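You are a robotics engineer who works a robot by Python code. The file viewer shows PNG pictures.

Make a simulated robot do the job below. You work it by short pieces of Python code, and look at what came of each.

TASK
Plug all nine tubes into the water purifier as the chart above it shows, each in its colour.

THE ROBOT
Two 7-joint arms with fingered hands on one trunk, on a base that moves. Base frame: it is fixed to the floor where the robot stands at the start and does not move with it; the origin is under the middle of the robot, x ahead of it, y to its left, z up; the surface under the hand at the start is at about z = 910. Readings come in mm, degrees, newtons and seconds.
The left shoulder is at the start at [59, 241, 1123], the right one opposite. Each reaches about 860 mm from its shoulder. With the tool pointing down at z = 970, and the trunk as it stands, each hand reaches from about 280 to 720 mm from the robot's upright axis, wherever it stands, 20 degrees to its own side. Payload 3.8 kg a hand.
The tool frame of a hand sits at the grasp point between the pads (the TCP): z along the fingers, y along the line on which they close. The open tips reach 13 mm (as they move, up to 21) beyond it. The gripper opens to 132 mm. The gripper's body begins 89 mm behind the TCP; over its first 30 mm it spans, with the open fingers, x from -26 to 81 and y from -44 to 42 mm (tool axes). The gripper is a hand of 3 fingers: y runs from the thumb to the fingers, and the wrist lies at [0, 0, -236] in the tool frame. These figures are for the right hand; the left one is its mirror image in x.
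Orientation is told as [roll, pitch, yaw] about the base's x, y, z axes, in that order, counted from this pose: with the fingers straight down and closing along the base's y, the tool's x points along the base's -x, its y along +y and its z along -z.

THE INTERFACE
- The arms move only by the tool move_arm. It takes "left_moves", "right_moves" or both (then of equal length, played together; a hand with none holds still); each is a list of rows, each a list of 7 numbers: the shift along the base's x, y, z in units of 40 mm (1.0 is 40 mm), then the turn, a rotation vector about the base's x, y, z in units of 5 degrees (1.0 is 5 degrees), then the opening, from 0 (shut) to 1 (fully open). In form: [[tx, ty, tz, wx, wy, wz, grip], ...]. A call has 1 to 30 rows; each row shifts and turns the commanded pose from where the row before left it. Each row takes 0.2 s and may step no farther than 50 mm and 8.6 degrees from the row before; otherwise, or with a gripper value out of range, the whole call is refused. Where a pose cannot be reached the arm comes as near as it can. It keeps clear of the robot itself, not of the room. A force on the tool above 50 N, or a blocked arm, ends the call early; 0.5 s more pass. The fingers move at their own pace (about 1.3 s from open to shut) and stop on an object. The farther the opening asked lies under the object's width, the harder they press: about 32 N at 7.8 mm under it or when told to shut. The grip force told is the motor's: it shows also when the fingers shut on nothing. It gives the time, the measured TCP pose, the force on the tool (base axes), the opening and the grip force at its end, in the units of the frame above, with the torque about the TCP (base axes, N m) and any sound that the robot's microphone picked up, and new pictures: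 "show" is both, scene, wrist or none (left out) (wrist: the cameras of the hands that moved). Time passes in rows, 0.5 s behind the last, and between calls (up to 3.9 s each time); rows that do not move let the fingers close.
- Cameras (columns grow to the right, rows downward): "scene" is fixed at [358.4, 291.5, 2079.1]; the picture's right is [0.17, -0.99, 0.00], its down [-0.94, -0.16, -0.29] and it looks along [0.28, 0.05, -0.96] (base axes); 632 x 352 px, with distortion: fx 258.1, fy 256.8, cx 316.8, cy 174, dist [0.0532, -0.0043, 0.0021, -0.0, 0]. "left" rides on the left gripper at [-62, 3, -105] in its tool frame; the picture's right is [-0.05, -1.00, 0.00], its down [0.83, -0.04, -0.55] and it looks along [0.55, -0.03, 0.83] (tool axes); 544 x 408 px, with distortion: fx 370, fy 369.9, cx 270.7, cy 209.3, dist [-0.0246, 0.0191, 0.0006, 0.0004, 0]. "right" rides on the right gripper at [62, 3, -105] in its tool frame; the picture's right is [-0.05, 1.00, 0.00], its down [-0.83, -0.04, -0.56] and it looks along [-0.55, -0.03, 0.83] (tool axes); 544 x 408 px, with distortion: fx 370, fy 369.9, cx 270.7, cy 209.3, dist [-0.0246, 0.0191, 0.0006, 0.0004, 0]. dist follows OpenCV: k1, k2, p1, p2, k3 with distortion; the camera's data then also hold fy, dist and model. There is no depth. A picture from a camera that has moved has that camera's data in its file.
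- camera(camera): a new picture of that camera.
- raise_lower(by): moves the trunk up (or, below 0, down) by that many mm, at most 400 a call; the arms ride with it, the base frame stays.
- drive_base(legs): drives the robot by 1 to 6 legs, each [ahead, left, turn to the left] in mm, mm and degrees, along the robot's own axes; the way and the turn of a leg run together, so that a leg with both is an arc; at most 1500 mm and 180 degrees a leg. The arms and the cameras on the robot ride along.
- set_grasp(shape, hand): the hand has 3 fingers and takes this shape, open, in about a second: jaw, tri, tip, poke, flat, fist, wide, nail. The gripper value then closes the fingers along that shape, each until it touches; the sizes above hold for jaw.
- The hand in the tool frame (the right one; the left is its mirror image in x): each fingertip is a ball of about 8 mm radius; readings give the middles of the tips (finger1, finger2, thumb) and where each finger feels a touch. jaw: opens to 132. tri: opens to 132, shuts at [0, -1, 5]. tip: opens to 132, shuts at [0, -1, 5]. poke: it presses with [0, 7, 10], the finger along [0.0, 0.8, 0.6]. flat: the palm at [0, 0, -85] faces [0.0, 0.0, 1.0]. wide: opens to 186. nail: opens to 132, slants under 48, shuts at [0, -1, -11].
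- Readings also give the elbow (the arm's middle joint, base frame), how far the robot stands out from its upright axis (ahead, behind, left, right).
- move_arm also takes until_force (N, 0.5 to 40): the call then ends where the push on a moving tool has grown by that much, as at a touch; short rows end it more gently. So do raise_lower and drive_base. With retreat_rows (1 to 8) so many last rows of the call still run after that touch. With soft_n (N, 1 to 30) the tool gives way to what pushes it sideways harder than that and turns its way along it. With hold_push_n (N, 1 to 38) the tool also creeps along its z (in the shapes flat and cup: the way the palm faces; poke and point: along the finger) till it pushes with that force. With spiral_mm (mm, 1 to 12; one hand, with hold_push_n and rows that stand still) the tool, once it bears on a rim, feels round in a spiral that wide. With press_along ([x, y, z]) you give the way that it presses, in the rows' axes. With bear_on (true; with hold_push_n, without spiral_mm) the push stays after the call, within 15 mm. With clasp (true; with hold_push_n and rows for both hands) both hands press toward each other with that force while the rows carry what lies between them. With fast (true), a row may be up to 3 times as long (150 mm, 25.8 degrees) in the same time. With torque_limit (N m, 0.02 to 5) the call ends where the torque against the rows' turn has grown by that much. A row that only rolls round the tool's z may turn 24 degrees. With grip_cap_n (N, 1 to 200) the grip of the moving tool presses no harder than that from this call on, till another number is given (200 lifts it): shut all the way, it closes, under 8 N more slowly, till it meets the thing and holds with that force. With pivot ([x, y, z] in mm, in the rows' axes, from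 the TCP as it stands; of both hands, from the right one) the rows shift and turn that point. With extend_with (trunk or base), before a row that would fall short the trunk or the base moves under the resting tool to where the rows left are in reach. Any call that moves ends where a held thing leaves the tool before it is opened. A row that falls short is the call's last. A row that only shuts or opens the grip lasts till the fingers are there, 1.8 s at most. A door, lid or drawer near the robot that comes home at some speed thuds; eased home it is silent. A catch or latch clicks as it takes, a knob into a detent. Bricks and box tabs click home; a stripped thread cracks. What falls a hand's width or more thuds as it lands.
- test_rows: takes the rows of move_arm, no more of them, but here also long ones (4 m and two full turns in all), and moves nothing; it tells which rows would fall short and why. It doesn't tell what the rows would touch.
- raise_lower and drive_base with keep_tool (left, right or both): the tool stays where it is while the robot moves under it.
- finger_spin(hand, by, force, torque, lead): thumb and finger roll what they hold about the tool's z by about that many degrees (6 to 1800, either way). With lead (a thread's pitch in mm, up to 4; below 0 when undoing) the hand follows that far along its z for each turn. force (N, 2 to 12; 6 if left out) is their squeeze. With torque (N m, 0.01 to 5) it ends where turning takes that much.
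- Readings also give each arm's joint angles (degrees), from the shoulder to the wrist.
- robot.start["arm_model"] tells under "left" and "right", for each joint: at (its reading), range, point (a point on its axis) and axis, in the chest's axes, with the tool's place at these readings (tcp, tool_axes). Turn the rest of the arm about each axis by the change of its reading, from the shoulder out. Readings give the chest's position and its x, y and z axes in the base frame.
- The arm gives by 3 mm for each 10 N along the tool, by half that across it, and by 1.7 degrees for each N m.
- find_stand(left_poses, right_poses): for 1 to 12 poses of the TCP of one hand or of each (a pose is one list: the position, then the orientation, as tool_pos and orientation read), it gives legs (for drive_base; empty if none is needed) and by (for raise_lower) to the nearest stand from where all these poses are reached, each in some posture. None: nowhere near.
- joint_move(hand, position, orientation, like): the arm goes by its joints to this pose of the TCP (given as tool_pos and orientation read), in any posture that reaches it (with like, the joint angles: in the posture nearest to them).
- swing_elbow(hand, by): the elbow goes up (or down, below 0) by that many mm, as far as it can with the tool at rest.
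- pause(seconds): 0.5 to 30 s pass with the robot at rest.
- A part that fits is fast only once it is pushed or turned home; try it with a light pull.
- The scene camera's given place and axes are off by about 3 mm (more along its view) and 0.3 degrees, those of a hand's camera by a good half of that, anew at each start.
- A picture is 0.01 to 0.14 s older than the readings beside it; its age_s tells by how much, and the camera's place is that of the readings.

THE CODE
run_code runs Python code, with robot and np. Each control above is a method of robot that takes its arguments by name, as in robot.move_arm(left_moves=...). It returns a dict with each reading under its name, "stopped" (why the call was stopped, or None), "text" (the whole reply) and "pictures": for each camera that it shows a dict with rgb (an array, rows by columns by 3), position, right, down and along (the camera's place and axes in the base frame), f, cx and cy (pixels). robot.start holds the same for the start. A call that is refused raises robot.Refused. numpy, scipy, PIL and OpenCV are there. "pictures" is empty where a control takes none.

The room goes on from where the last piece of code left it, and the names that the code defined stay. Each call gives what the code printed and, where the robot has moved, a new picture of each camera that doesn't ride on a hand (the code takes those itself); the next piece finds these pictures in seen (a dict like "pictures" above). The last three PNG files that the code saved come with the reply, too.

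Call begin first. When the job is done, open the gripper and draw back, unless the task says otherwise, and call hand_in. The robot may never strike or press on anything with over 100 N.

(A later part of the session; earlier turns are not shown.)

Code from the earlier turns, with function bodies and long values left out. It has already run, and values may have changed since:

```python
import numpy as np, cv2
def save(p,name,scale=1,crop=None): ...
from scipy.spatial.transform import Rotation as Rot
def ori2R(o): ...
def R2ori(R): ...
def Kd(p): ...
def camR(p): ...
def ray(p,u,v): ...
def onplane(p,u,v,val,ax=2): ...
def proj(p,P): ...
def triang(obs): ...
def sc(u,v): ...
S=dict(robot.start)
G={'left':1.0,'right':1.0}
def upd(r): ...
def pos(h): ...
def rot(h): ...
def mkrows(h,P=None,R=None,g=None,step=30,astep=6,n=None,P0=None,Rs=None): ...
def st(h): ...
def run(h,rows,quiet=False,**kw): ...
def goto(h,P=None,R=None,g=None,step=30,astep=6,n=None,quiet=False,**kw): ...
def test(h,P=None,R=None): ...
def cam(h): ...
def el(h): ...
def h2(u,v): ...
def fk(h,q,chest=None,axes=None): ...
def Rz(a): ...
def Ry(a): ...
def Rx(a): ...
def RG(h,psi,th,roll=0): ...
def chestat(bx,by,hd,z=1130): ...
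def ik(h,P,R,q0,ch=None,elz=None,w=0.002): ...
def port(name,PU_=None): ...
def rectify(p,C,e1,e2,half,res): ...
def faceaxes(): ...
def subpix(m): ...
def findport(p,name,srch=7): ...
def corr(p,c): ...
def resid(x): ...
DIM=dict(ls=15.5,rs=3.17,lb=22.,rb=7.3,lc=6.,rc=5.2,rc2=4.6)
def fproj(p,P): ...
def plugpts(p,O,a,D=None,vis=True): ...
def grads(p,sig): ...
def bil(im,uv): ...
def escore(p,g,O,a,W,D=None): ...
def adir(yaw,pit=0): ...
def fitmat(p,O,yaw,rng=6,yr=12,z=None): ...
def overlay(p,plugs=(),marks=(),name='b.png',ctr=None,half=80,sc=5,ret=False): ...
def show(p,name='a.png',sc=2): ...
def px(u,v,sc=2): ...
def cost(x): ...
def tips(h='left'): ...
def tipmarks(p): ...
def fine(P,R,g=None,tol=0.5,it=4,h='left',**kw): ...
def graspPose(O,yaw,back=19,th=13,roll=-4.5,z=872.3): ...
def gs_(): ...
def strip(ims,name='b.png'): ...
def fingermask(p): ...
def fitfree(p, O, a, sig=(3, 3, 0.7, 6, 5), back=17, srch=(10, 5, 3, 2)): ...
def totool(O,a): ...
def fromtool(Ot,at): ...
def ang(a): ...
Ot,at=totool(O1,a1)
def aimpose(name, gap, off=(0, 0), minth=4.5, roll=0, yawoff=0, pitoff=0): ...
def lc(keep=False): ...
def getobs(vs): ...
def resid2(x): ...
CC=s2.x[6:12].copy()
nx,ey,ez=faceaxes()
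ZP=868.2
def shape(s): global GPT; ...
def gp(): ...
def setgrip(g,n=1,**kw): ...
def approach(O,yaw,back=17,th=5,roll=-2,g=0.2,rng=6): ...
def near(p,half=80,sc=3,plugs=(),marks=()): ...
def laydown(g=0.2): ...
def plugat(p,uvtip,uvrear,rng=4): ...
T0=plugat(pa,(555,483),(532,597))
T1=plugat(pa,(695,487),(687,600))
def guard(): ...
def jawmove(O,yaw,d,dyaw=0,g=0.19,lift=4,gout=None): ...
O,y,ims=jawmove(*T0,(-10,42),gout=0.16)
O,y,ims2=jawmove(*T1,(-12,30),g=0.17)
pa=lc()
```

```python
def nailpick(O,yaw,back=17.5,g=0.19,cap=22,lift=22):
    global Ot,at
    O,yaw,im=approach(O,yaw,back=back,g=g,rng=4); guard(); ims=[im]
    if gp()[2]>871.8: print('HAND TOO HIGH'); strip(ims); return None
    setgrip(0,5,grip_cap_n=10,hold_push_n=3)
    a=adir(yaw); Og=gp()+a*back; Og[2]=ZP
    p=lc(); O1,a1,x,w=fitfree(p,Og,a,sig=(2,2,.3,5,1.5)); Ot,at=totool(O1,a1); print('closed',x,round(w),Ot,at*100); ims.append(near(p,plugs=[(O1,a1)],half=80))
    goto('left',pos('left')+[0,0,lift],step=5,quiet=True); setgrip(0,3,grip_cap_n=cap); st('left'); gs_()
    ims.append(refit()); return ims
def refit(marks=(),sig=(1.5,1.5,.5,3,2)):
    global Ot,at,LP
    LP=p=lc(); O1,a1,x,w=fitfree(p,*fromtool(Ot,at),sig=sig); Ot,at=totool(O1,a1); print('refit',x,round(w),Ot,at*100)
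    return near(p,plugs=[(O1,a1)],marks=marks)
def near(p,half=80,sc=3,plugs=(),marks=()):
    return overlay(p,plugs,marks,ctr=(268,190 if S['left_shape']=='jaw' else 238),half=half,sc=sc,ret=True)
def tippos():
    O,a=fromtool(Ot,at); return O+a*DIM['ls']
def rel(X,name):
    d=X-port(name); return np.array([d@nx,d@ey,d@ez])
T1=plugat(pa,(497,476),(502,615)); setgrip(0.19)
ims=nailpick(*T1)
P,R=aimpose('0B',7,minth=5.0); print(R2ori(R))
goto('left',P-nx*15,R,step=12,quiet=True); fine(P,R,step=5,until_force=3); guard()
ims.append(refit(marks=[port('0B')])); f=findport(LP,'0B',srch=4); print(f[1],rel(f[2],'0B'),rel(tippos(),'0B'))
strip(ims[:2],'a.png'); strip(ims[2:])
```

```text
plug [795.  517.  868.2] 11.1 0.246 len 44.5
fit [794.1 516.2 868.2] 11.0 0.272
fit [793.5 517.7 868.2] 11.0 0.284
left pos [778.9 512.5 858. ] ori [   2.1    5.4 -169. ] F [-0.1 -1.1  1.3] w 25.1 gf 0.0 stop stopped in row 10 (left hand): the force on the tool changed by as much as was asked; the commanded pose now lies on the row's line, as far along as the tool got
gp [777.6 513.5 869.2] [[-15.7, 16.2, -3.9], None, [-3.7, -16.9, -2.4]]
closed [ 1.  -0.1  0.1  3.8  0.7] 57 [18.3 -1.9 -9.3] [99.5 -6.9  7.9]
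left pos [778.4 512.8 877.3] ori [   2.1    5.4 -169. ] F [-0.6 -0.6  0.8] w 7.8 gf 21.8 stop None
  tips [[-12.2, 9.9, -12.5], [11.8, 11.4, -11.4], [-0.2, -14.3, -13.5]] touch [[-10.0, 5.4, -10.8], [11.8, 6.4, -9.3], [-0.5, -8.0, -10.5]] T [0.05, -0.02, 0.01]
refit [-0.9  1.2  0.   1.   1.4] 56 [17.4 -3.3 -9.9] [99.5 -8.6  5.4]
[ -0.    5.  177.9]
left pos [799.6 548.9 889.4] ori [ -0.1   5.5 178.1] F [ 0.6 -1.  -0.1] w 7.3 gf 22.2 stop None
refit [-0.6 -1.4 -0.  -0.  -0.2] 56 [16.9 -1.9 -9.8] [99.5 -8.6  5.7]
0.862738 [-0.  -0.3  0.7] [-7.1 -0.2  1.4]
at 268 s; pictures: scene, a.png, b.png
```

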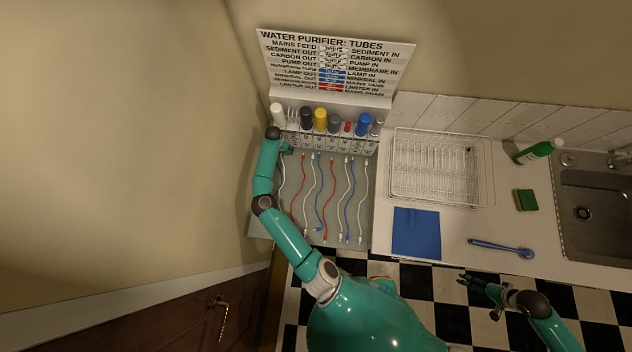

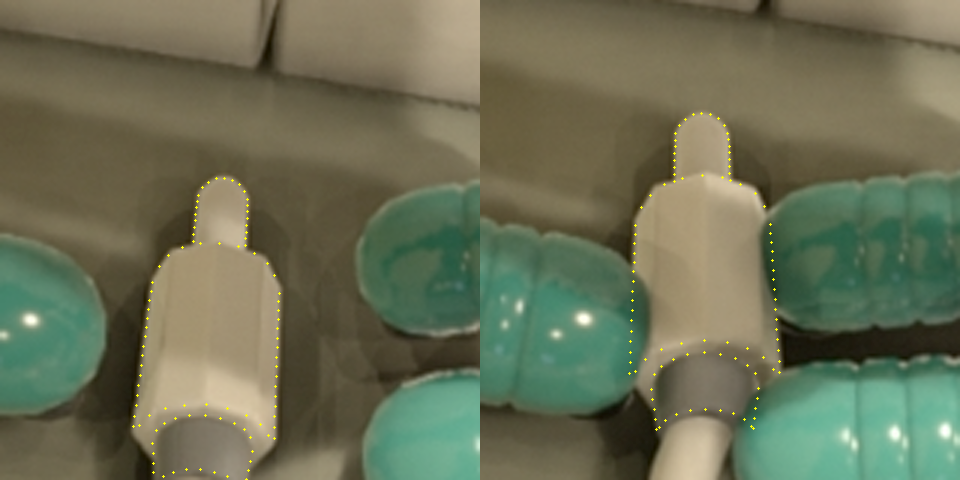

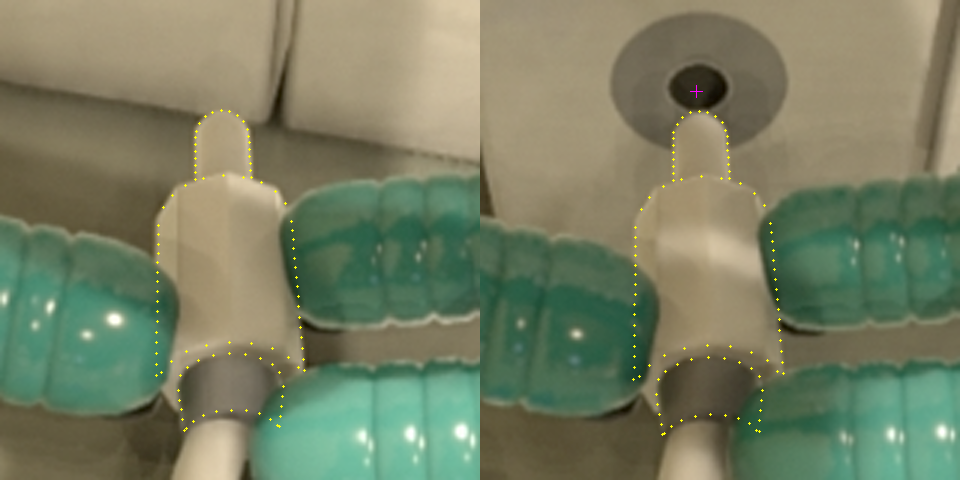

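```python
def delta(d,step=1,g=None,quiet=True,**kw):
    d=np.array(d,float); n=max(1,int(np.ceil(np.linalg.norm(d)/step)))
    return run('left',[[*(d/n/40),0,0,0,G['left'] if g is None else g]]*n,quiet=quiet,**kw)
def Fl():
    F=np.array(S['left_force']); return np.array([F@nx,F@ey,F@ez])
def snd(): return [l for l in S['text'].split('\n') if 'sound' in l or 'heard' in l or 'click' in l]
ims=[]
for d in (4,2,2,2,2,2,2):
    delta(nx*d,until_force=4); print(rel(tippos(),'0B'),Fl(),S['left_gripper_force'],S['left_gripper_width'],(S['stopped'] or '')[:60],snd())
    ims.append(near(lc(),sc=2))
    if S['stopped']: break
strip(ims[-4:])
```

```text
[-4.2 -0.1  0.8] [-0.6  0.1  0.1] 22.2 7.3  []
[-0.8  0.   2.4] [-0.2  0.2 -0.9] 22.1 7.3  []
[0.6 1.  1. ] [-1.  -0.4 -0.2] 21.7 7.3  []
[2.8 1.1 2.2] [-0.6  0.2 -1. ] 21.6 7.3  []
[3.9 0.6 1.8] [-1.2 -1.4 -0.4] 21.9 7.2  []
[6.1 1.7 1.8] [-3.2 -0.9 -0.7] 21.7 6.9  []
[ 8.3 -0.4  0.3] [-3.9  0.1  1. ] 22.1 6.9  []
at 274 s; pictures: scene, b.png
```

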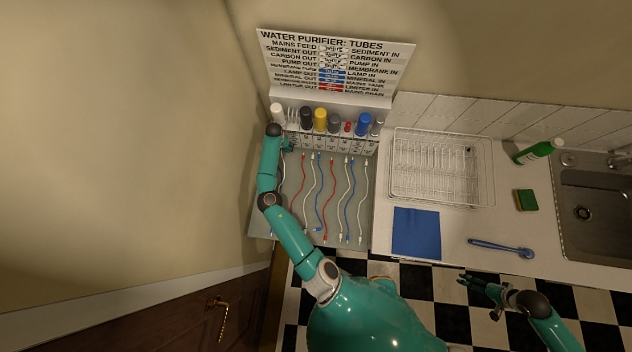

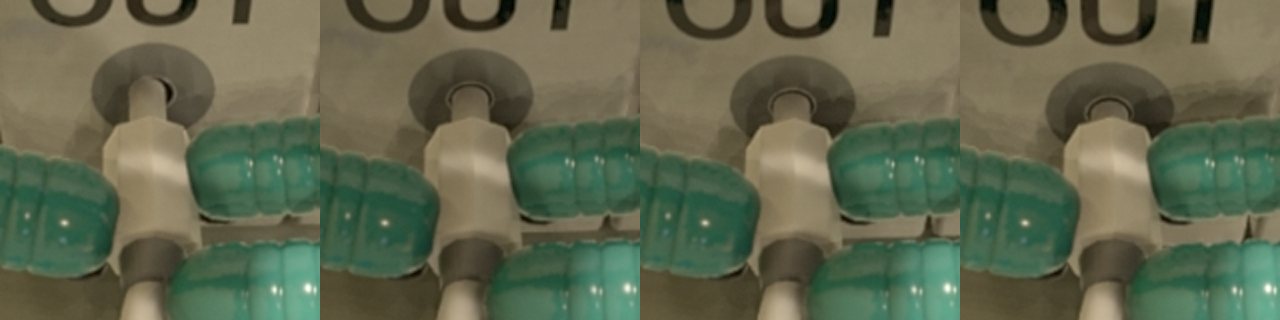

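```python
ims=[]
for d in (2,2,2,2,2,2):
    delta(nx*d,until_force=6); print(rel(tippos(),'0B'),Fl(),S['left_gripper_force'],S['left_gripper_width'],(S['stopped'] or '')[:60],snd(),S.get('left_touch'))
    ims.append(near(lc(),sc=2))
    if S['stopped'] or Fl()[0]<-16: break
strip(ims[-4:]); print(S['text'])
```

```text
[ 9.7 -0.1  1.2] [-4.3 -1.2  1.3] 22.1 6.9  [] [[-9.9, 5.1, -11.0], [10.4, 6.3, -9.7], [0.3, -7.5, -10.9]]
[11.7  0.6  2.5] [-6.9 -0.7 -0.4] 21.7 6.8  [] [[-10.1, 4.9, -11.0], [11.1, 5.9, -9.3], [-0.4, -7.0, -10.4]]
[12.3  0.4  1.8] [-7.8 -2.9  0.3] 22.3 6.8  [] [[-11.1, 5.6, -11.0], [10.3, 5.8, -9.3], [-0.5, -8.1, -11.4]]
[13.4  1.8  1.7] [-11.6  -2.2   1.6] 22.4 6.8  [] [[-10.9, 5.1, -10.9], [10.5, 6.0, -9.5], [-0.1, -7.5, -11.0]]
[17.1  0.7  2.1] [-9.2 -2.4  0.7] 22.5 6.8  ['heard: snap'] [[-11.0, 4.9, -11.1], [10.7, 6.3, -10.4], [-0.1, -8.6, -10.3]]
[17.2  1.   1.4] [-5.4 -2.5  0.6] 21.9 6.8 stopped in row 2 (left hand): the force on the tool changed  [] [[-10.3, 6.5, -11.3], [12.4, 6.9, -9.7], [-0.8, -7.8, -10.2]]
t: 278.3
left_tool_pos: [823.7, 551.4, 889.5]
left_orientation: [-0.3, 5.3, 177.9]
left_force: [-5.3, -2.8, 0.6]
left_ft_torque: [0.0, -0.14, -0.05]
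left_gripper_width: 6.8
left_gripper_force: 21.9
left_shape: nail
left_fingertips: [[-11.8, 10.5, -11.7], [12.1, 11.3, -10.0], [0.1, -12.7, -13.0]]
left_touch: [[-10.3, 6.5, -11.3], [12.4, 6.9, -9.7], [-0.8, -7.8, -10.2]]
left_joint angles: [65.8, 88.4, -50.1, 42.2, -82.2, 81.8, 80.7]
left_elbow: [511.0, 485.5, 1136.9]
right_tool_pos: [332.6, -321.2, 1030.0]
right_orientation: [0.0, -0.1, -21.9]
right_force: [-0.6, -1.1, 0.7]
right_ft_torque: [0.02, 0.01, -0.01]
right_gripper_width: 132.0
right_gripper_force: 0.1
right_shape: jaw
right_fingertips: [[12.1, 74.3, 4.9], [-11.9, 73.9, 5.1], [-0.1, -75.3, 4.2]]
right_joint angles: [95.6, 98.6, -50.2, 134.0, 115.5, -95.9, -27.4]
right_elbow: [91.8, -493.0, 1222.3]
left joints allow a turn about the tool's z of: [250.0, -90.0]
trunk travel left (down, up): [-426.0, 56.0]
robot x, y, heading: [129.5, 57.3, -22.0]
stands out: [501.0, 280.0, 778.0, 599.0]
chest position: [149.5, 54.1, 1127.8]
chest axes: [[0.8727, -0.3499, -0.3406], [0.3723, 0.9281, 0.0005], [0.3159, -0.1272, 0.9402]]
stops so far: 1
stopped in row 2 (left hand): the force on the tool changed by as much as was asked; the commanded pose now lies on the row's line, as far along as the tool got
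at 278 s; pictures: scene, b.png
```

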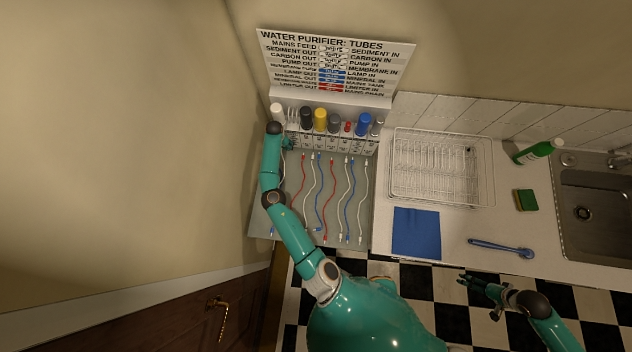

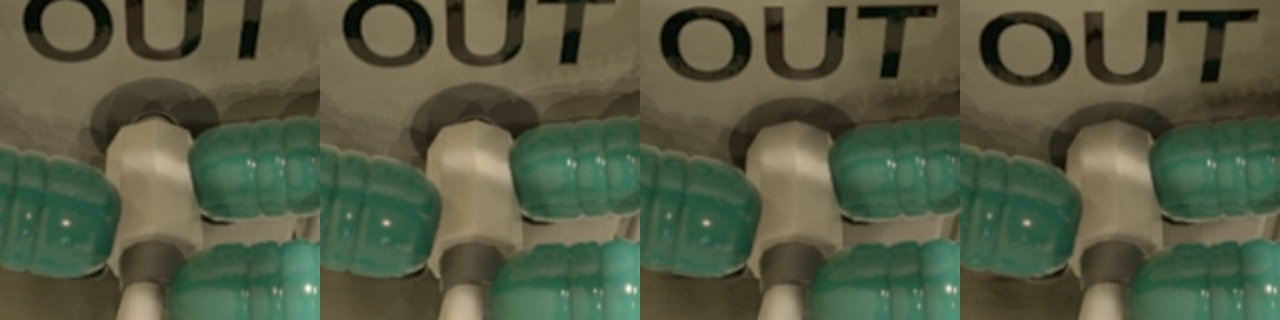

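```python
for i in range(4):
    delta(-nx*1.0,step=.5); print(rel(tippos(),'0B'),Fl(),snd())
    if Fl()[0]>4: break
delta(nx*1.5); setgrip(0.15,2); st('left')
delta(-nx*8+ez*4,step=3); delta(-nx*25+ez*35,step=10); st('left')
pa=lc(); show(pa)
O1,a1,x,w=fitfree(pa,port('0B'),nx,sig=(3,.7,.3,2,1)); print(x,w); overlay(pa,[(O1,a1)],half=60,sc=6)
```

```text
[16.8  0.7  1.6] [-1.4 -1.2 -0.1] []
[16.6  0.7  1.6] [ 1.2 -1.3 -0.4] []
[16.9  0.1  2.6] [ 2.4 -0.7  0.5] []
[16.7 -0.2  2.1] [ 5.2 -0.8  2.2] []
left pos [821.8 550.1 890.5] ori [ -0.2   5.2 177.9] F [-0.3  0.  -0.1] w 20.1 gf 0.1 stop None
left pos [789.1 549.9 927.5] ori [ -0.2   5.3 178. ] F [-0.6  0.8 -0.2] w 20.1 gf 0.1 stop None
[-0.1  1.3  0.   0.8  0.3] 76.66540074820892
at 285 s; pictures: scene, a.png, b.png
```

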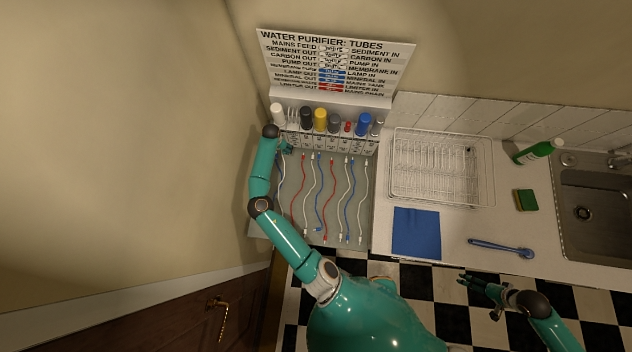

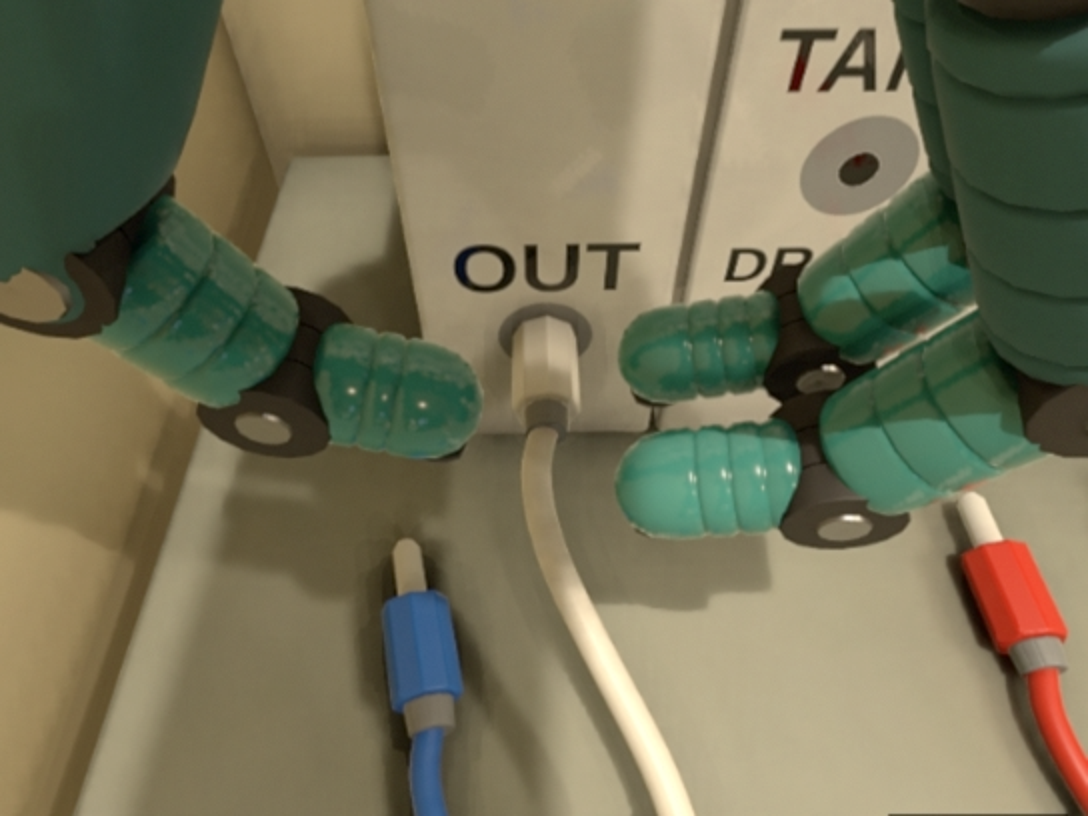

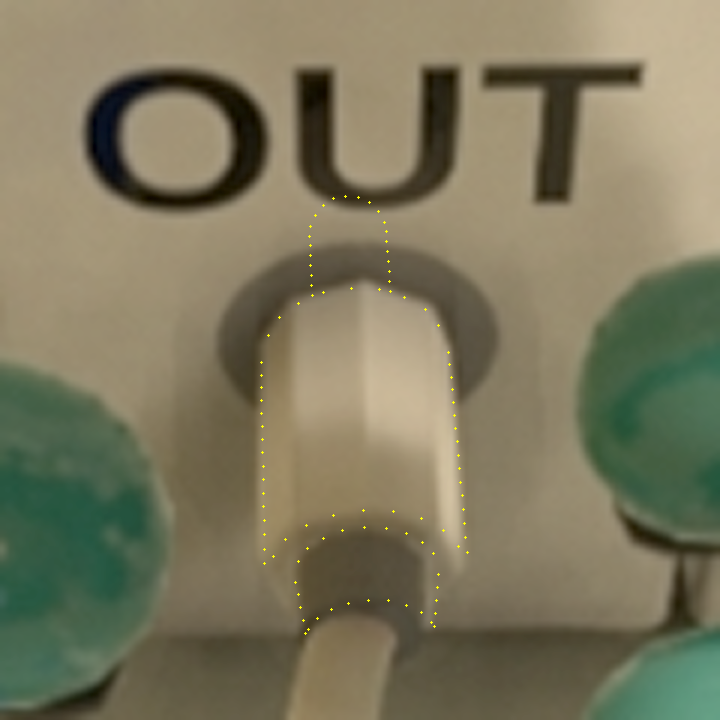

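```python
MR=np.array([[-0.0535,-0.9986,0],[0.8308,-0.0447,-0.5547],[0.554,-0.029,0.832]]).T; u_,_,v_=np.linalg.svd(MR); MR=u_@v_; MP=np.array([-62,3,-105.])
def lc(keep=False):
    p=dict(cam('left'))
    Rt=camR(p)@MR.T; Pt=np.array(p['position'])-Rt@MP
    if np.linalg.norm(Pt-pos('left'))<2.5:
        Pt=(Pt+pos('left'))/2; Rt=Rot.from_matrix([Rt,rot('left')]).mean().as_matrix()
    S['left_tool_pos']=Pt.tolist(); S['left_orientation']=R2ori(Rt).tolist()
    p['position']=Pt+Rt@MP; p['right'],p['down'],p['along']=(Rt@MR).T
    return corr(p,CC)
DONE={'0B':'white'}
def lineup(name,minth=5.0,via=15,yawoff=0):
    P,R=aimpose(name,9,minth=minth,yawoff=yawoff)
    goto('left',P-nx*via,R,step=12,quiet=True,until_force=None if False else 8); guard()
    if S['stopped']: print('STOP',S['stopped']); return None
    refit(); P,R=aimpose(name,9,minth=minth,yawoff=yawoff); goto('left',P,R,step=5,quiet=True,until_force=3)
    if S['stopped']: print('STOP',S['stopped']); return None
    for i in range(3):
        im=refit(marks=[port(name)]); f=findport(LP,name,srch=4)
        e=rel(tippos(),name); o=rel(f[2],name) if f and f[1]>.7 else np.zeros(3)
        err=e-o*[0,1,.6]-[0,0,.3]; print(name,'score',round(float(f[1]),2),'port',o,'tip',e,'axis',ang(fromtool(Ot,at)[1]))
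        if np.hypot(err[1],err[2])<.8: break
        delta(-ey*err[1]-ez*err[2],step=2)
    return im
def pushin(name,col):
    ims=[]; e=rel(tippos(),name)[0]
    delta(nx*(7-e),step=1.5,until_force=6); print(' in',rel(tippos(),name),Fl(),(S['stopped'] or '')[:50]); ims.append(near(lc(),sc=3))
    if S['stopped'] or Fl()[0]<-7: print('NOT ENTERED'); return False,ims
    ok=False
    for i in range(9):
        delta(nx*2,until_force=8); print('  ',rel(tippos(),name),Fl(),S['left_gripper_width'],(S['stopped'] or '')[:30],snd())
        if any('snap' in l for l in snd()): ok=True; break
        if S['stopped'] or Fl()[0]<-19: break
    ims.append(near(lc(),sc=3))
    if not ok: print('NO SNAP'); return False,ims
    return finish(name,col),ims
def finish(name,col,gout=0.14):
    delta(nx*1,step=.5,until_force=5); x0=rel(tippos(),name)[0]
    for i in range(8):
        delta(-nx*1.0,step=.5)
        if Fl()[0]>3.5: break
    print(' pull',Fl(),'moved',round(rel(tippos(),name)[0]-x0,1),snd())
    if Fl()[0]<3.5: print('PULL TEST FAILED'); return False
    delta(nx*1.2); setgrip(gout,2)
    delta(-nx*4+ez*6,step=3,until_force=6); delta(-nx*25+ez*35,step=10); st('left'); DONE[name]=col
    return True
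goto('left',[765,455,950],RG('left',2.7,5),quiet=True); shape('jaw'); pa=lc(); show(pa)
```

```text
at 287 s; pictures: scene, a.png
```

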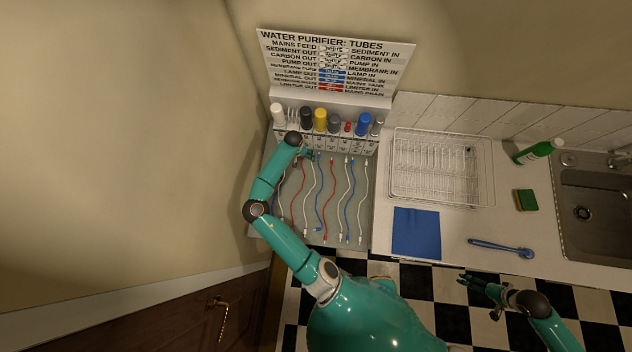

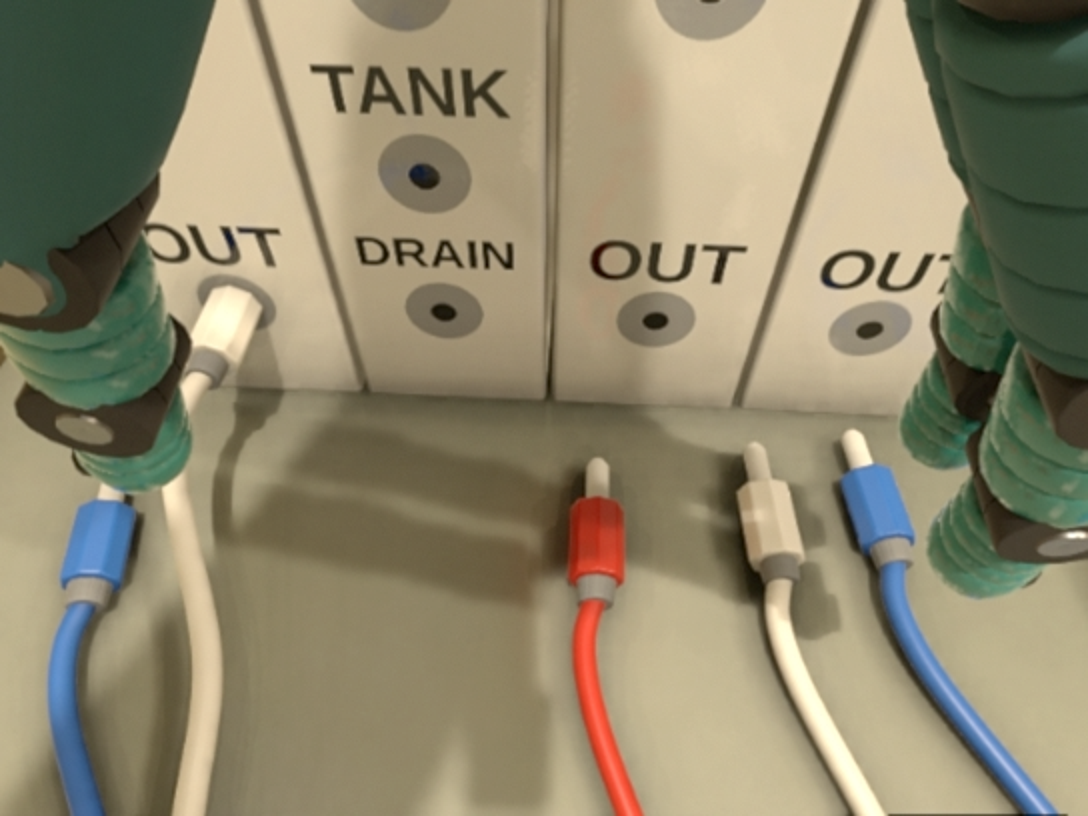

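```python
T2=plugat(pa,(598,457),(594,603)); T3=plugat(pa,(752,443),(782,580)); T4=plugat(pa,(850,430),(893,562))
def toshape(s,g=0.19,z=945):
    if S['left_shape']!=s:
        P=pos('left'); 
        if P[2]<z: goto('left',[P[0],P[1],z],quiet=True)
        shape(s)
    setgrip(g)
setgrip(0.18)
O,y,ims=jawmove(*T2,(-8,22),g=0.18)
toshape('nail'); pa=lc(); O,y,s_=fitmat(pa,O,y,yr=18); print(O,y,s_)
ims=nailpick(O,y)
if ims: ims.append(lineup('1B')); strip(ims[-3:])
```

```text
plug [801.7 444.1 868.2] 2.8 0.223 len 45.5
plug [812.3 397.3 868.2] 5.7 0.248 len 44.2
plug [820.4 366.8 868.2] 6.8 0.248 len 44.0
fit [801.7 444.  868.2] 2.3 0.238
fit [802.6 443.9 868.2] 2.4 0.241
left pos [786.  444.1 876.4] ori [   1.9    5.1 -177.5] F [-0.6 -0.2  1.9] w 23.8 gf 0.0 stop stopped in row 5 (left hand): the force on the tool changed by as much as was asked; the commanded pose now lies on the row's line, as far along as the tool got
gp [786.4 444.5 871.6] [None, None, [-4.5, -23.3, 14.8]]
left pos [776.9 465.3 880.1] ori [   2.     4.6 -177.6] F [ 0.6  0.4 -0.7] w 8.2 gf 7.0 stop None
left pos [776.7 465.8 922.7] ori [   1.9    4.7 -177.5] F [ 0.9  0.  -0.5] w 22.5 gf 0.1 stop None
[794.1 468.3 868.2] 8.755246748668394 0.23341830122536195
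fit [792.8 468.1 868.2] 8.5 0.246
fit [793.9 467.8 868.2] 8.7 0.244
left pos [778.5 463.  858.1] ori [   1.9    5.2 -171.3] F [-0.7 -0.5 -0.4] w 25.5 gf 0.1 stop stopped in row 10 (left hand): the force on the tool changed by as much as was asked; the commanded pose now lies on the row's line, as far along as the tool got
gp [777.3 464.  869.3] [None, None, [-4.0, -17.3, -3.3]]
closed [-1.3  0.8  0.   2.2  0.6] 65 [16.3 -2.1 -8.9] [99.6 -4.2  7.7]
left pos [778.  463.4 880.3] ori [   1.9    5.2 -171.3] F [ 0.6  0.  -0.6] w 7.1 gf 22.0 stop None
  tips [[-11.9, 8.9, -11.2], [12.7, 12.1, -11.2], [-0.4, -12.8, -11.8]] touch [[-9.6, 5.0, -11.5], [10.9, 6.5, -10.0], [0.0, -8.0, -11.5]] T [-0.02, 0.0, 0.0]
refit [-0.5 -0.3  0.   0.9  0.7] 60 [15.8 -2.  -9.1] [99.6 -5.7  6.5]
refit [-0.  -0.2 -0.1 -0.3 -0.9] 53 [15.8 -1.8 -8.7] [99.5 -5.2  8.1]
refit [ 0.1  0.1 -0.   0.4  0.9] 56 [15.9 -2.  -9. ] [99.6 -5.8  6.5]
1B score 0.92 port [ 0.   0.2 -0.1] tip [-9.  -0.7 -1.3] axis [3.5 1.1]
refit [-0.1 -0.1 -0.1  0.2  0.2] 55 [15.8 -2.  -9. ] [99.6 -6.3  6.1]
1B score 0.9 port [ 0.   0.2 -0.9] tip [-9.4  0.5  0.4] axis [3.7 1.3]
at 322 s; pictures: scene, b.png
```

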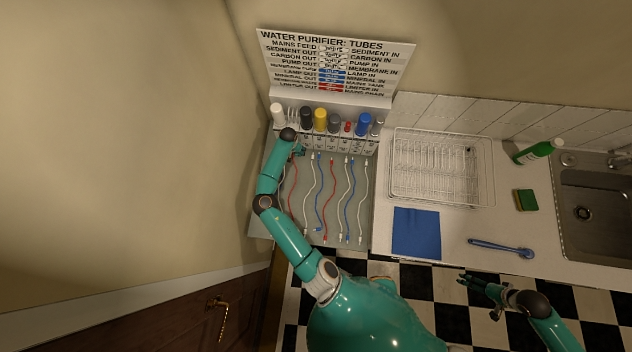

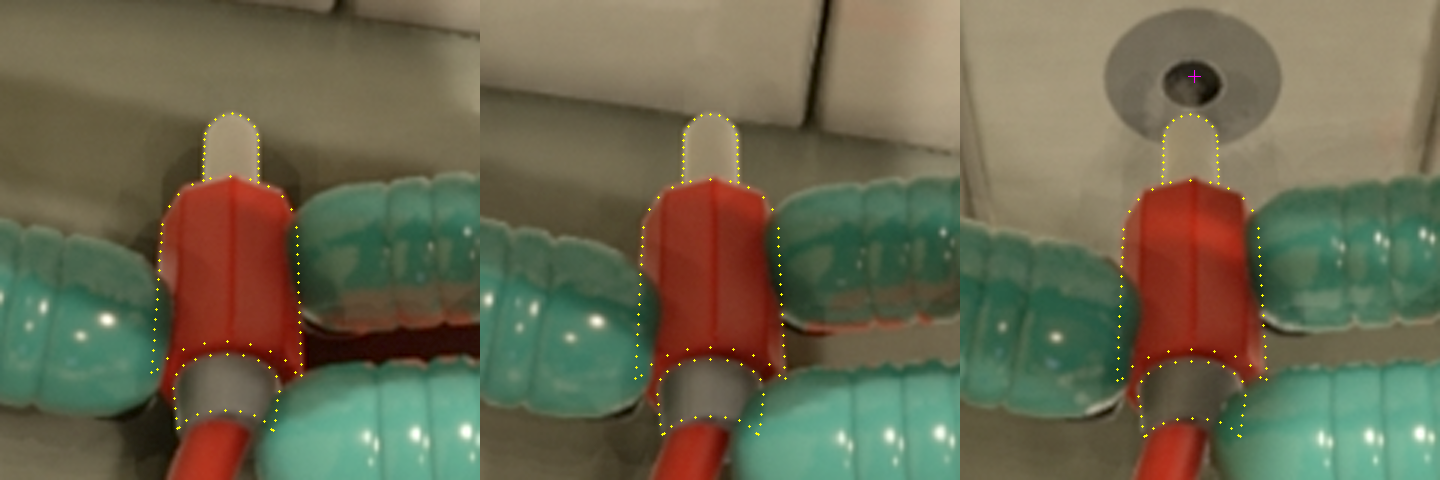

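```python
ok,ims=pushin('1B','red'); print(ok); strip(ims); pa=lc(); show(pa)
```

```text
in [6.4 1.3 0.1] [-4.9 -1.2 -0.1] 
   [ 8.2  1.6 -0.2] [-2.7 -0.9  0.5] 6.8  []
   [9.  1.8 0.1] [-5.2 -1.6  0.7] 6.8  []
   [10.8  1.2  1.2] [-6.1 -1.9  0.3] 6.8  []
   [12.7  1.5  1. ] [-10.2  -1.4   0. ] 6.8  []
   [14.5  1.   0.7] [-9.7 -2.7  0.5] 6.8  []
   [15.2  1.8  1.3] [-11.9  -1.9   0.3] 6.8  ['heard: snap']
 pull [ 5.4 -3.7  0.4] moved -1.0 []
left pos [795.3 490.9 931.6] ori [  -0.1    4.8 -179.7] F [ 1.   0.3 -0.1] w 18.6 gf 0.1 stop None
True
at 338 s; pictures: scene, b.png, a.png
```

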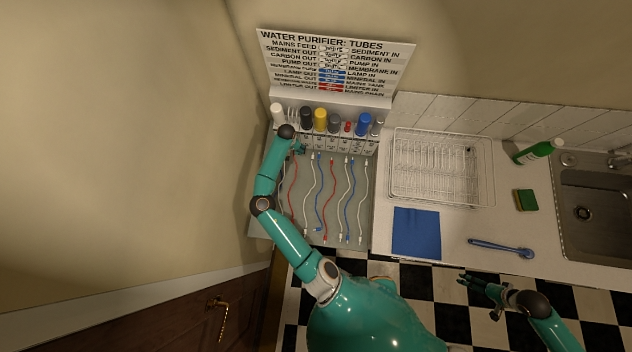

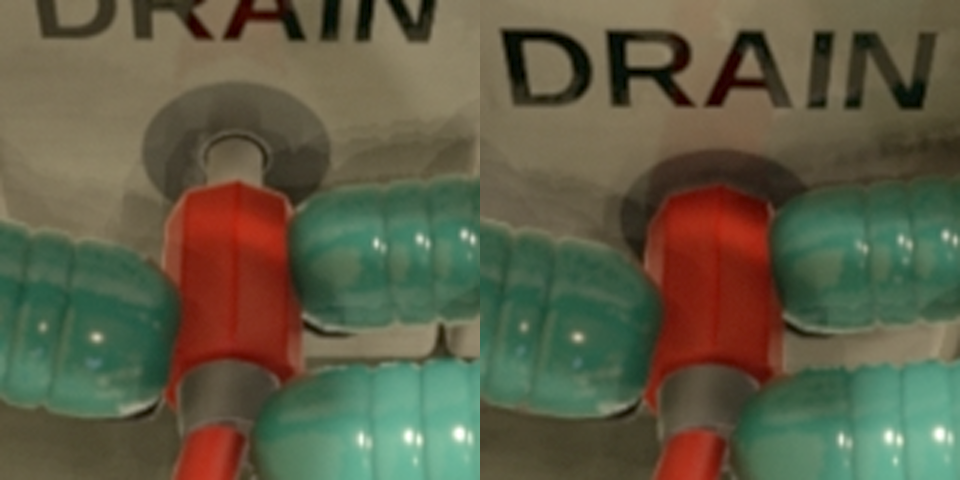

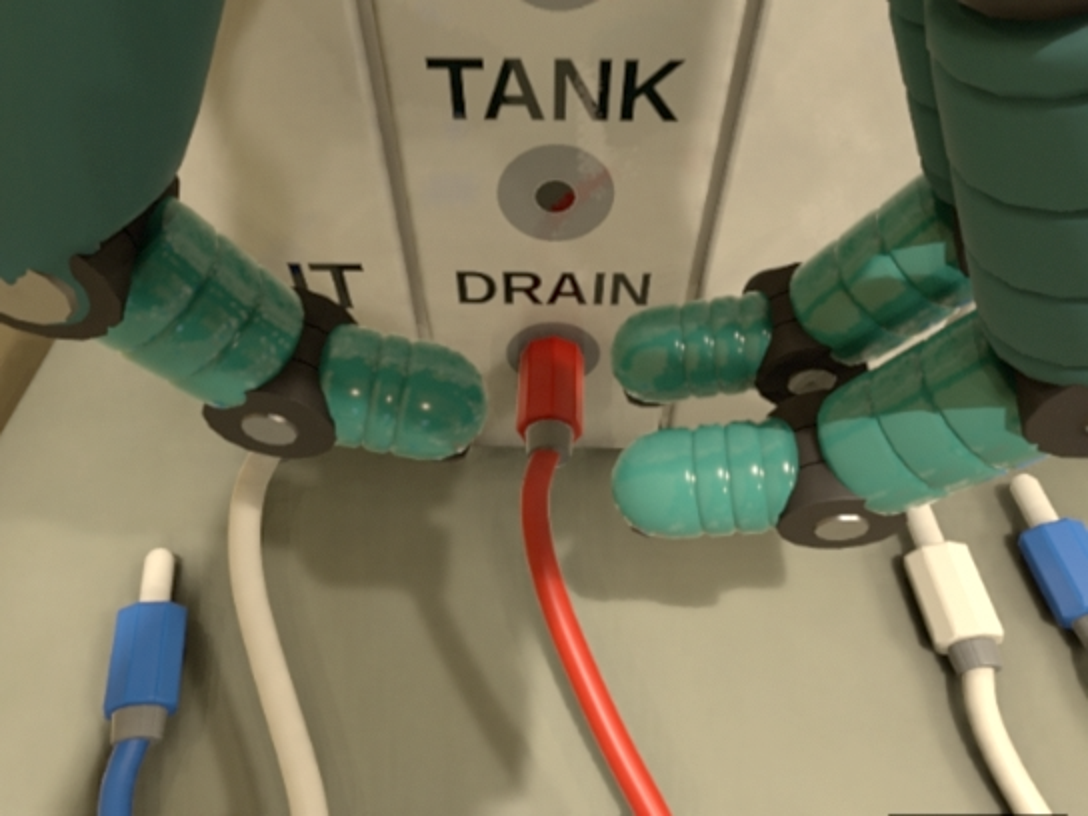

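```python
def vslide(O,yaw,d,dyaw=0,g=0.13,gout=0.14):
    O,yaw,im=approach(O,yaw,g=g,rng=3); guard()
    setgrip(0.03,3,grip_cap_n=4,hold_push_n=1.5); im2=near(lc())
    rows=mkrows('left',pos('left')+[d[0],d[1],0],Rz(dyaw)@rot('left'),step=4,astep=3)
    run('left',rows,hold_push_n=1.0)
    im3=near(lc()); setgrip(gout,2); delta(ez*12,step=4); delta(ez*35,step=15)
    return O+[d[0],d[1],0],yaw+dyaw,[im,im2,im3]
goto('left',[775,400,945],RG('left',2.7,5),quiet=True); toshape('jaw',0.13)
O,y,ims=vslide(*T3,(-12,22)); strip(ims); goto('left',[770,380,945],RG('left',2.7,5),g=.6,quiet=True); pa=lc(); show(pa)
```

```text
fit [812.1 397.5 868.2] 5.8 0.268
fit [810.5 396.8 868.2] 6.0 0.294
left pos [793.4 393.7 876.6] ori [   2.3    4.9 -173.6] F [0.5 1.1 2. ] w 17.7 gf 0.0 stop stopped in row 7 (left hand): the force on the tool changed by as much as was asked; the commanded pose now lies on the row's line, as far along as the tool got
gp [793.8 394.1 871.8] [None, [11.3, 28.4, 4.9], None]
left pos [781.4 414.8 875.1] ori [   2.3    4.9 -173.6] F [ 0.4 -0.5  0.8] w 10.2 gf 4.2 stop None
at 357 s; pictures: scene, b.png, a.png
```

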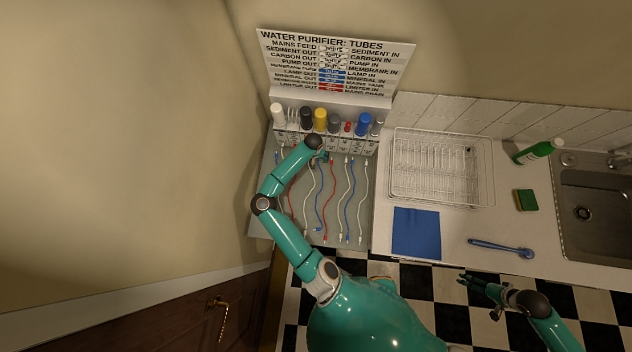

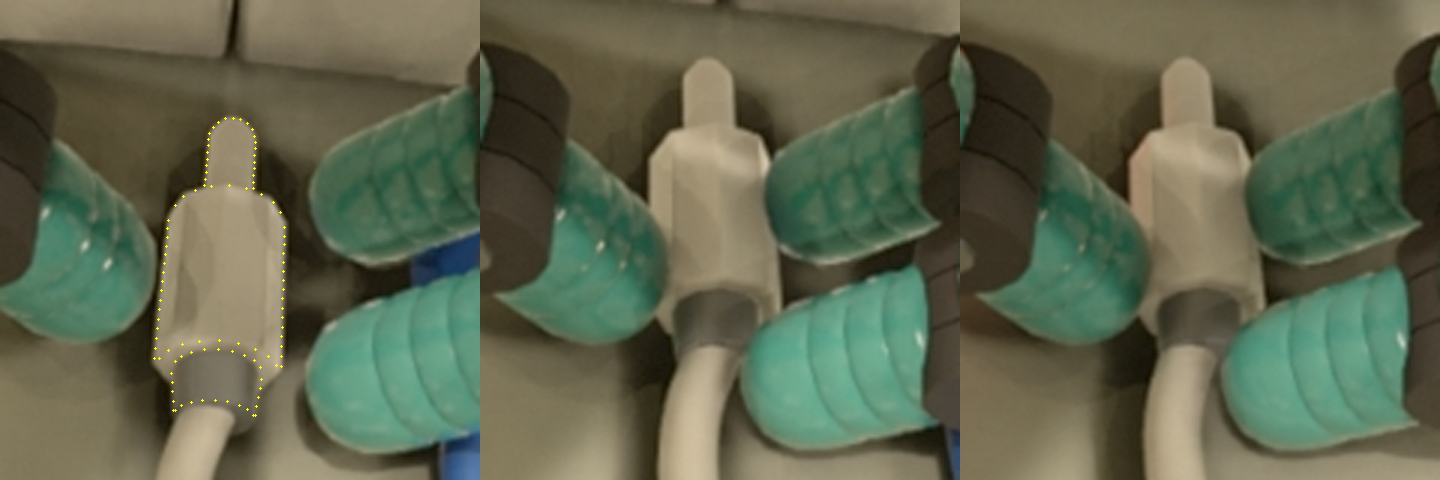

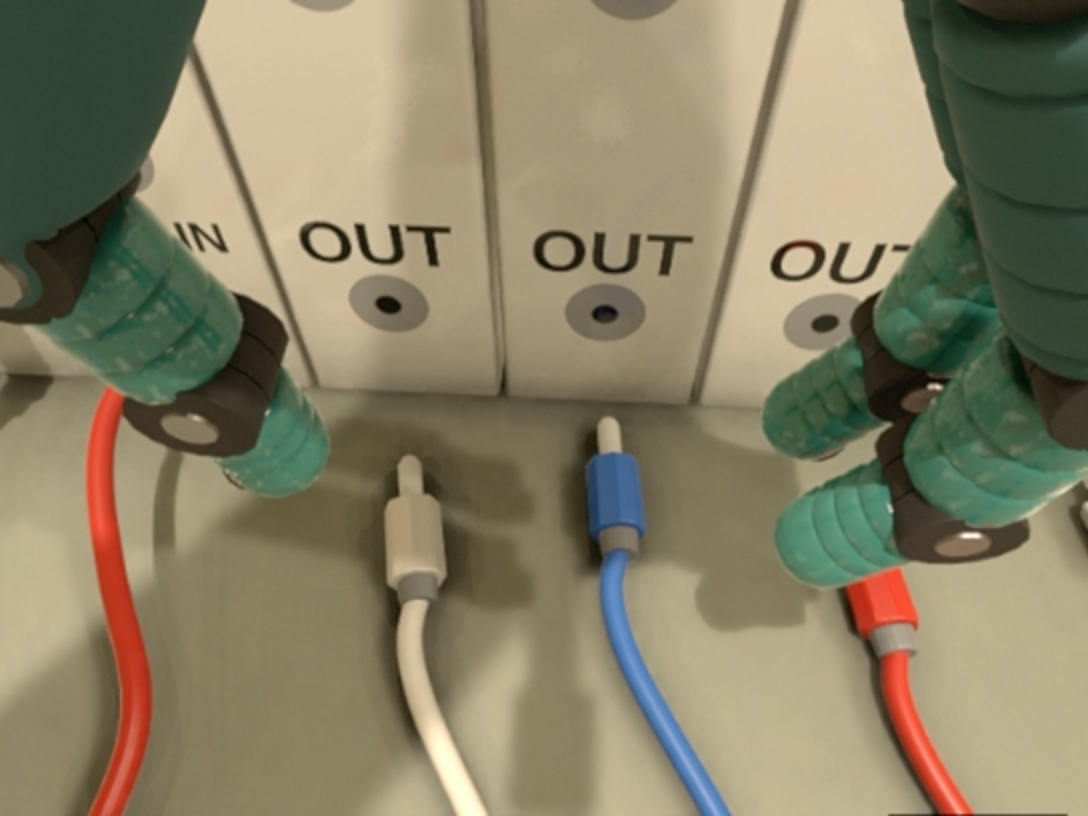

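```python
T3=plugat(pa,(408,455),(418,600)); setgrip(0.17)
O,y,ims=vslide(*T3,(-8,10),g=0.17,gout=0.17)
toshape('nail'); pa=lc(); O,y,s_=fitmat(pa,O,y,yr=18); print(O,y,s_)
ims=nailpick(O,y)
if ims: ims.append(lineup('2B')); strip(ims[-3:])
```

```text
plug [799.8 418.5 868.2] 15.9 0.27 len 44.5
fit [800.9 419.7 868.2] 15.8 0.289
fit [797.7 419.9 868.2] 15.9 0.299
left pos [781.7 414.8 875.3] ori [   2.     5.  -163.8] F [-0.2 -0.7  1.4] w 22.6 gf 0.1 stop stopped in row 9 (left hand): the force on the tool changed by as much as was asked; the commanded pose now lies on the row's line, as far along as the tool got
gp [782.  415.2 870.5] [None, None, [-5.6, -21.9, 14.2]]
left pos [774.7 423.4 875.5] ori [   2.3    4.9 -163.8] F [-0.2 -1.4  2.6] w 9.3 gf 3.6 stop None
[794.3 429.1 868.2] 22.31872709923995 0.25963834407255415
fit [794.9 429.5 868.2] 22.4 0.271
fit [792.6 429.6 868.2] 22.4 0.284
left pos [776.9 420.4 858.7] ori [   2.1    4.8 -157.2] F [ 0.9 -0.6  0.1] w 24.5 gf 0.0 stop stopped in row 7 (left hand): the force on the tool changed by as much as was asked; the commanded pose now lies on the row's line, as far along as the tool got
gp [775.6 421.2 869.9] [None, None, [-5.0, -25.7, 14.8]]
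closed [1.9 1.  0.1 3.1 0.8] 58 [18.7 -2.9 -9.3] [99.6 -5.2  6.9]
left pos [777.6 420.  877.4] ori [   2.1    4.9 -157.2] F [ 0.  -0.4 -0.2] w 5.1 gf 22.0 stop None
  tips [[-11.2, 6.0, -10.7], [11.6, 11.2, -11.0], [-0.4, -14.5, -12.1]] touch [[-6.8, 4.5, -10.7], [11.2, 6.7, -10.1], [1.2, -8.3, -11.3]] T [-0.02, -0.01, -0.04]
refit [-0.2 -0.4  0.   3.2 -0.1] 54 [18.5 -3.5 -9.3] [ 99.2 -10.8   7. ]
refit [-0.1 -0.1  0.1  0.4 -0.1] 56 [18.4 -3.5 -9.3] [ 99.1 -11.5   7.1]
refit [-0.   0.   0.1 -0.1 -0. ] 57 [18.4 -3.5 -9.4] [ 99.1 -11.3   7.1]
2B score 0.85 port [ 0.  -0.2  0. ] tip [-9.4  0.7 -0.2] axis [2.8 1. ]
refit [-0.  -0.   0.   0.1  0.2] 56 [18.4 -3.5 -9.5] [ 99.1 -11.4   6.8]
2B score 0.82 port [ 0.  -0.5 -0.5] tip [-9.  -0.5  0.9] axis [2.9 1.2]
refit [-0.   0.1  0.  -0.1 -0.2] 57 [18.3 -3.5 -9.5] [ 99.1 -11.2   7.2]
2B score 0.83 port [ 0.   0.4 -0.5] tip [-9.1  0.   0.4] axis [2.7 1. ]
at 390 s; pictures: scene, b.png
```

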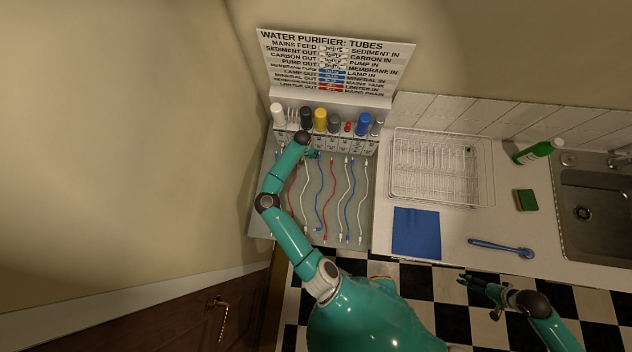

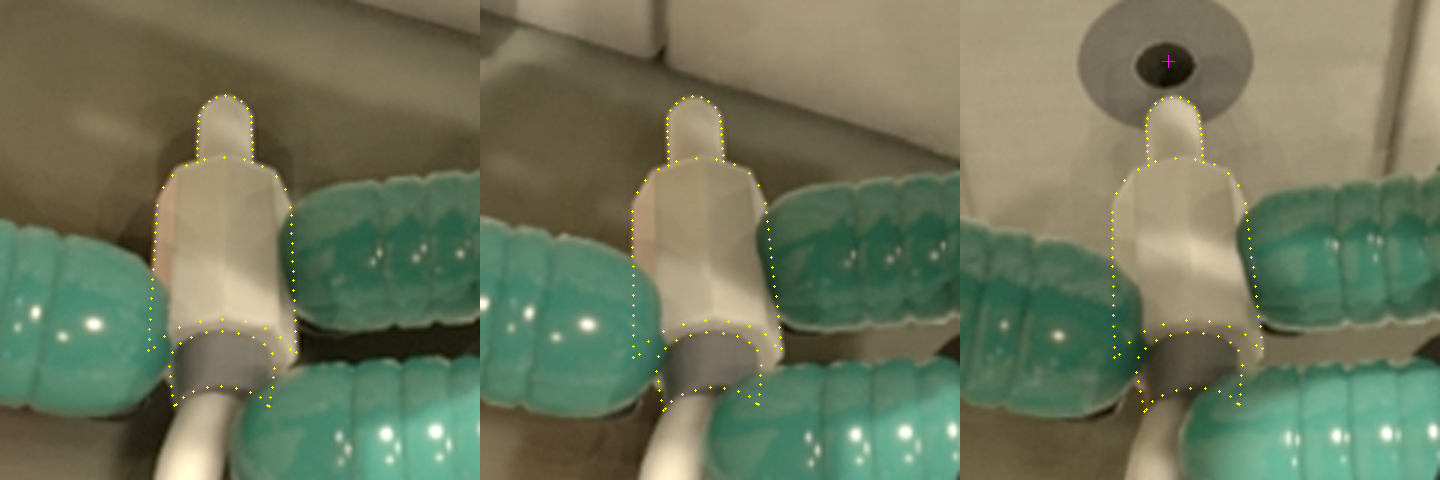

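```python
ok,ims=pushin('2B','white'); print(ok); strip(ims)
if ok: goto('left',[775,360,945],RG('left',2.7,5),g=.5,quiet=True)
pa=lc(); show(pa)
```

```text
in [6.2 0.8 1. ] [-3.2 -0.9  1.2] 
   [7.5 1.1 0.7] [-4.4 -0.2  0.3] 4.4  []
   [ 9.3 -0.   1.8] [-5.8 -0.8 -0.9] 4.4  []
   [10.4  0.6  0.5] [-8.4 -1.5  1.2] 4.4  []
   [11.4  0.4  0.7] [-11.2  -1.7   1.7] 4.4  []
   [14.3  0.3  0.8] [-10.1  -1.1   1.6] 4.4  ['heard: snap']
 pull [3.8 1.7 1.3] moved -0.6 []
left pos [795.5 429.9 930.7] ori [ -0.3   5.1 176.2] F [-0.5 -0.1  0.3] w 19.0 gf 0.1 stop None
True
at 406 s; pictures: scene, b.png, a.png
```

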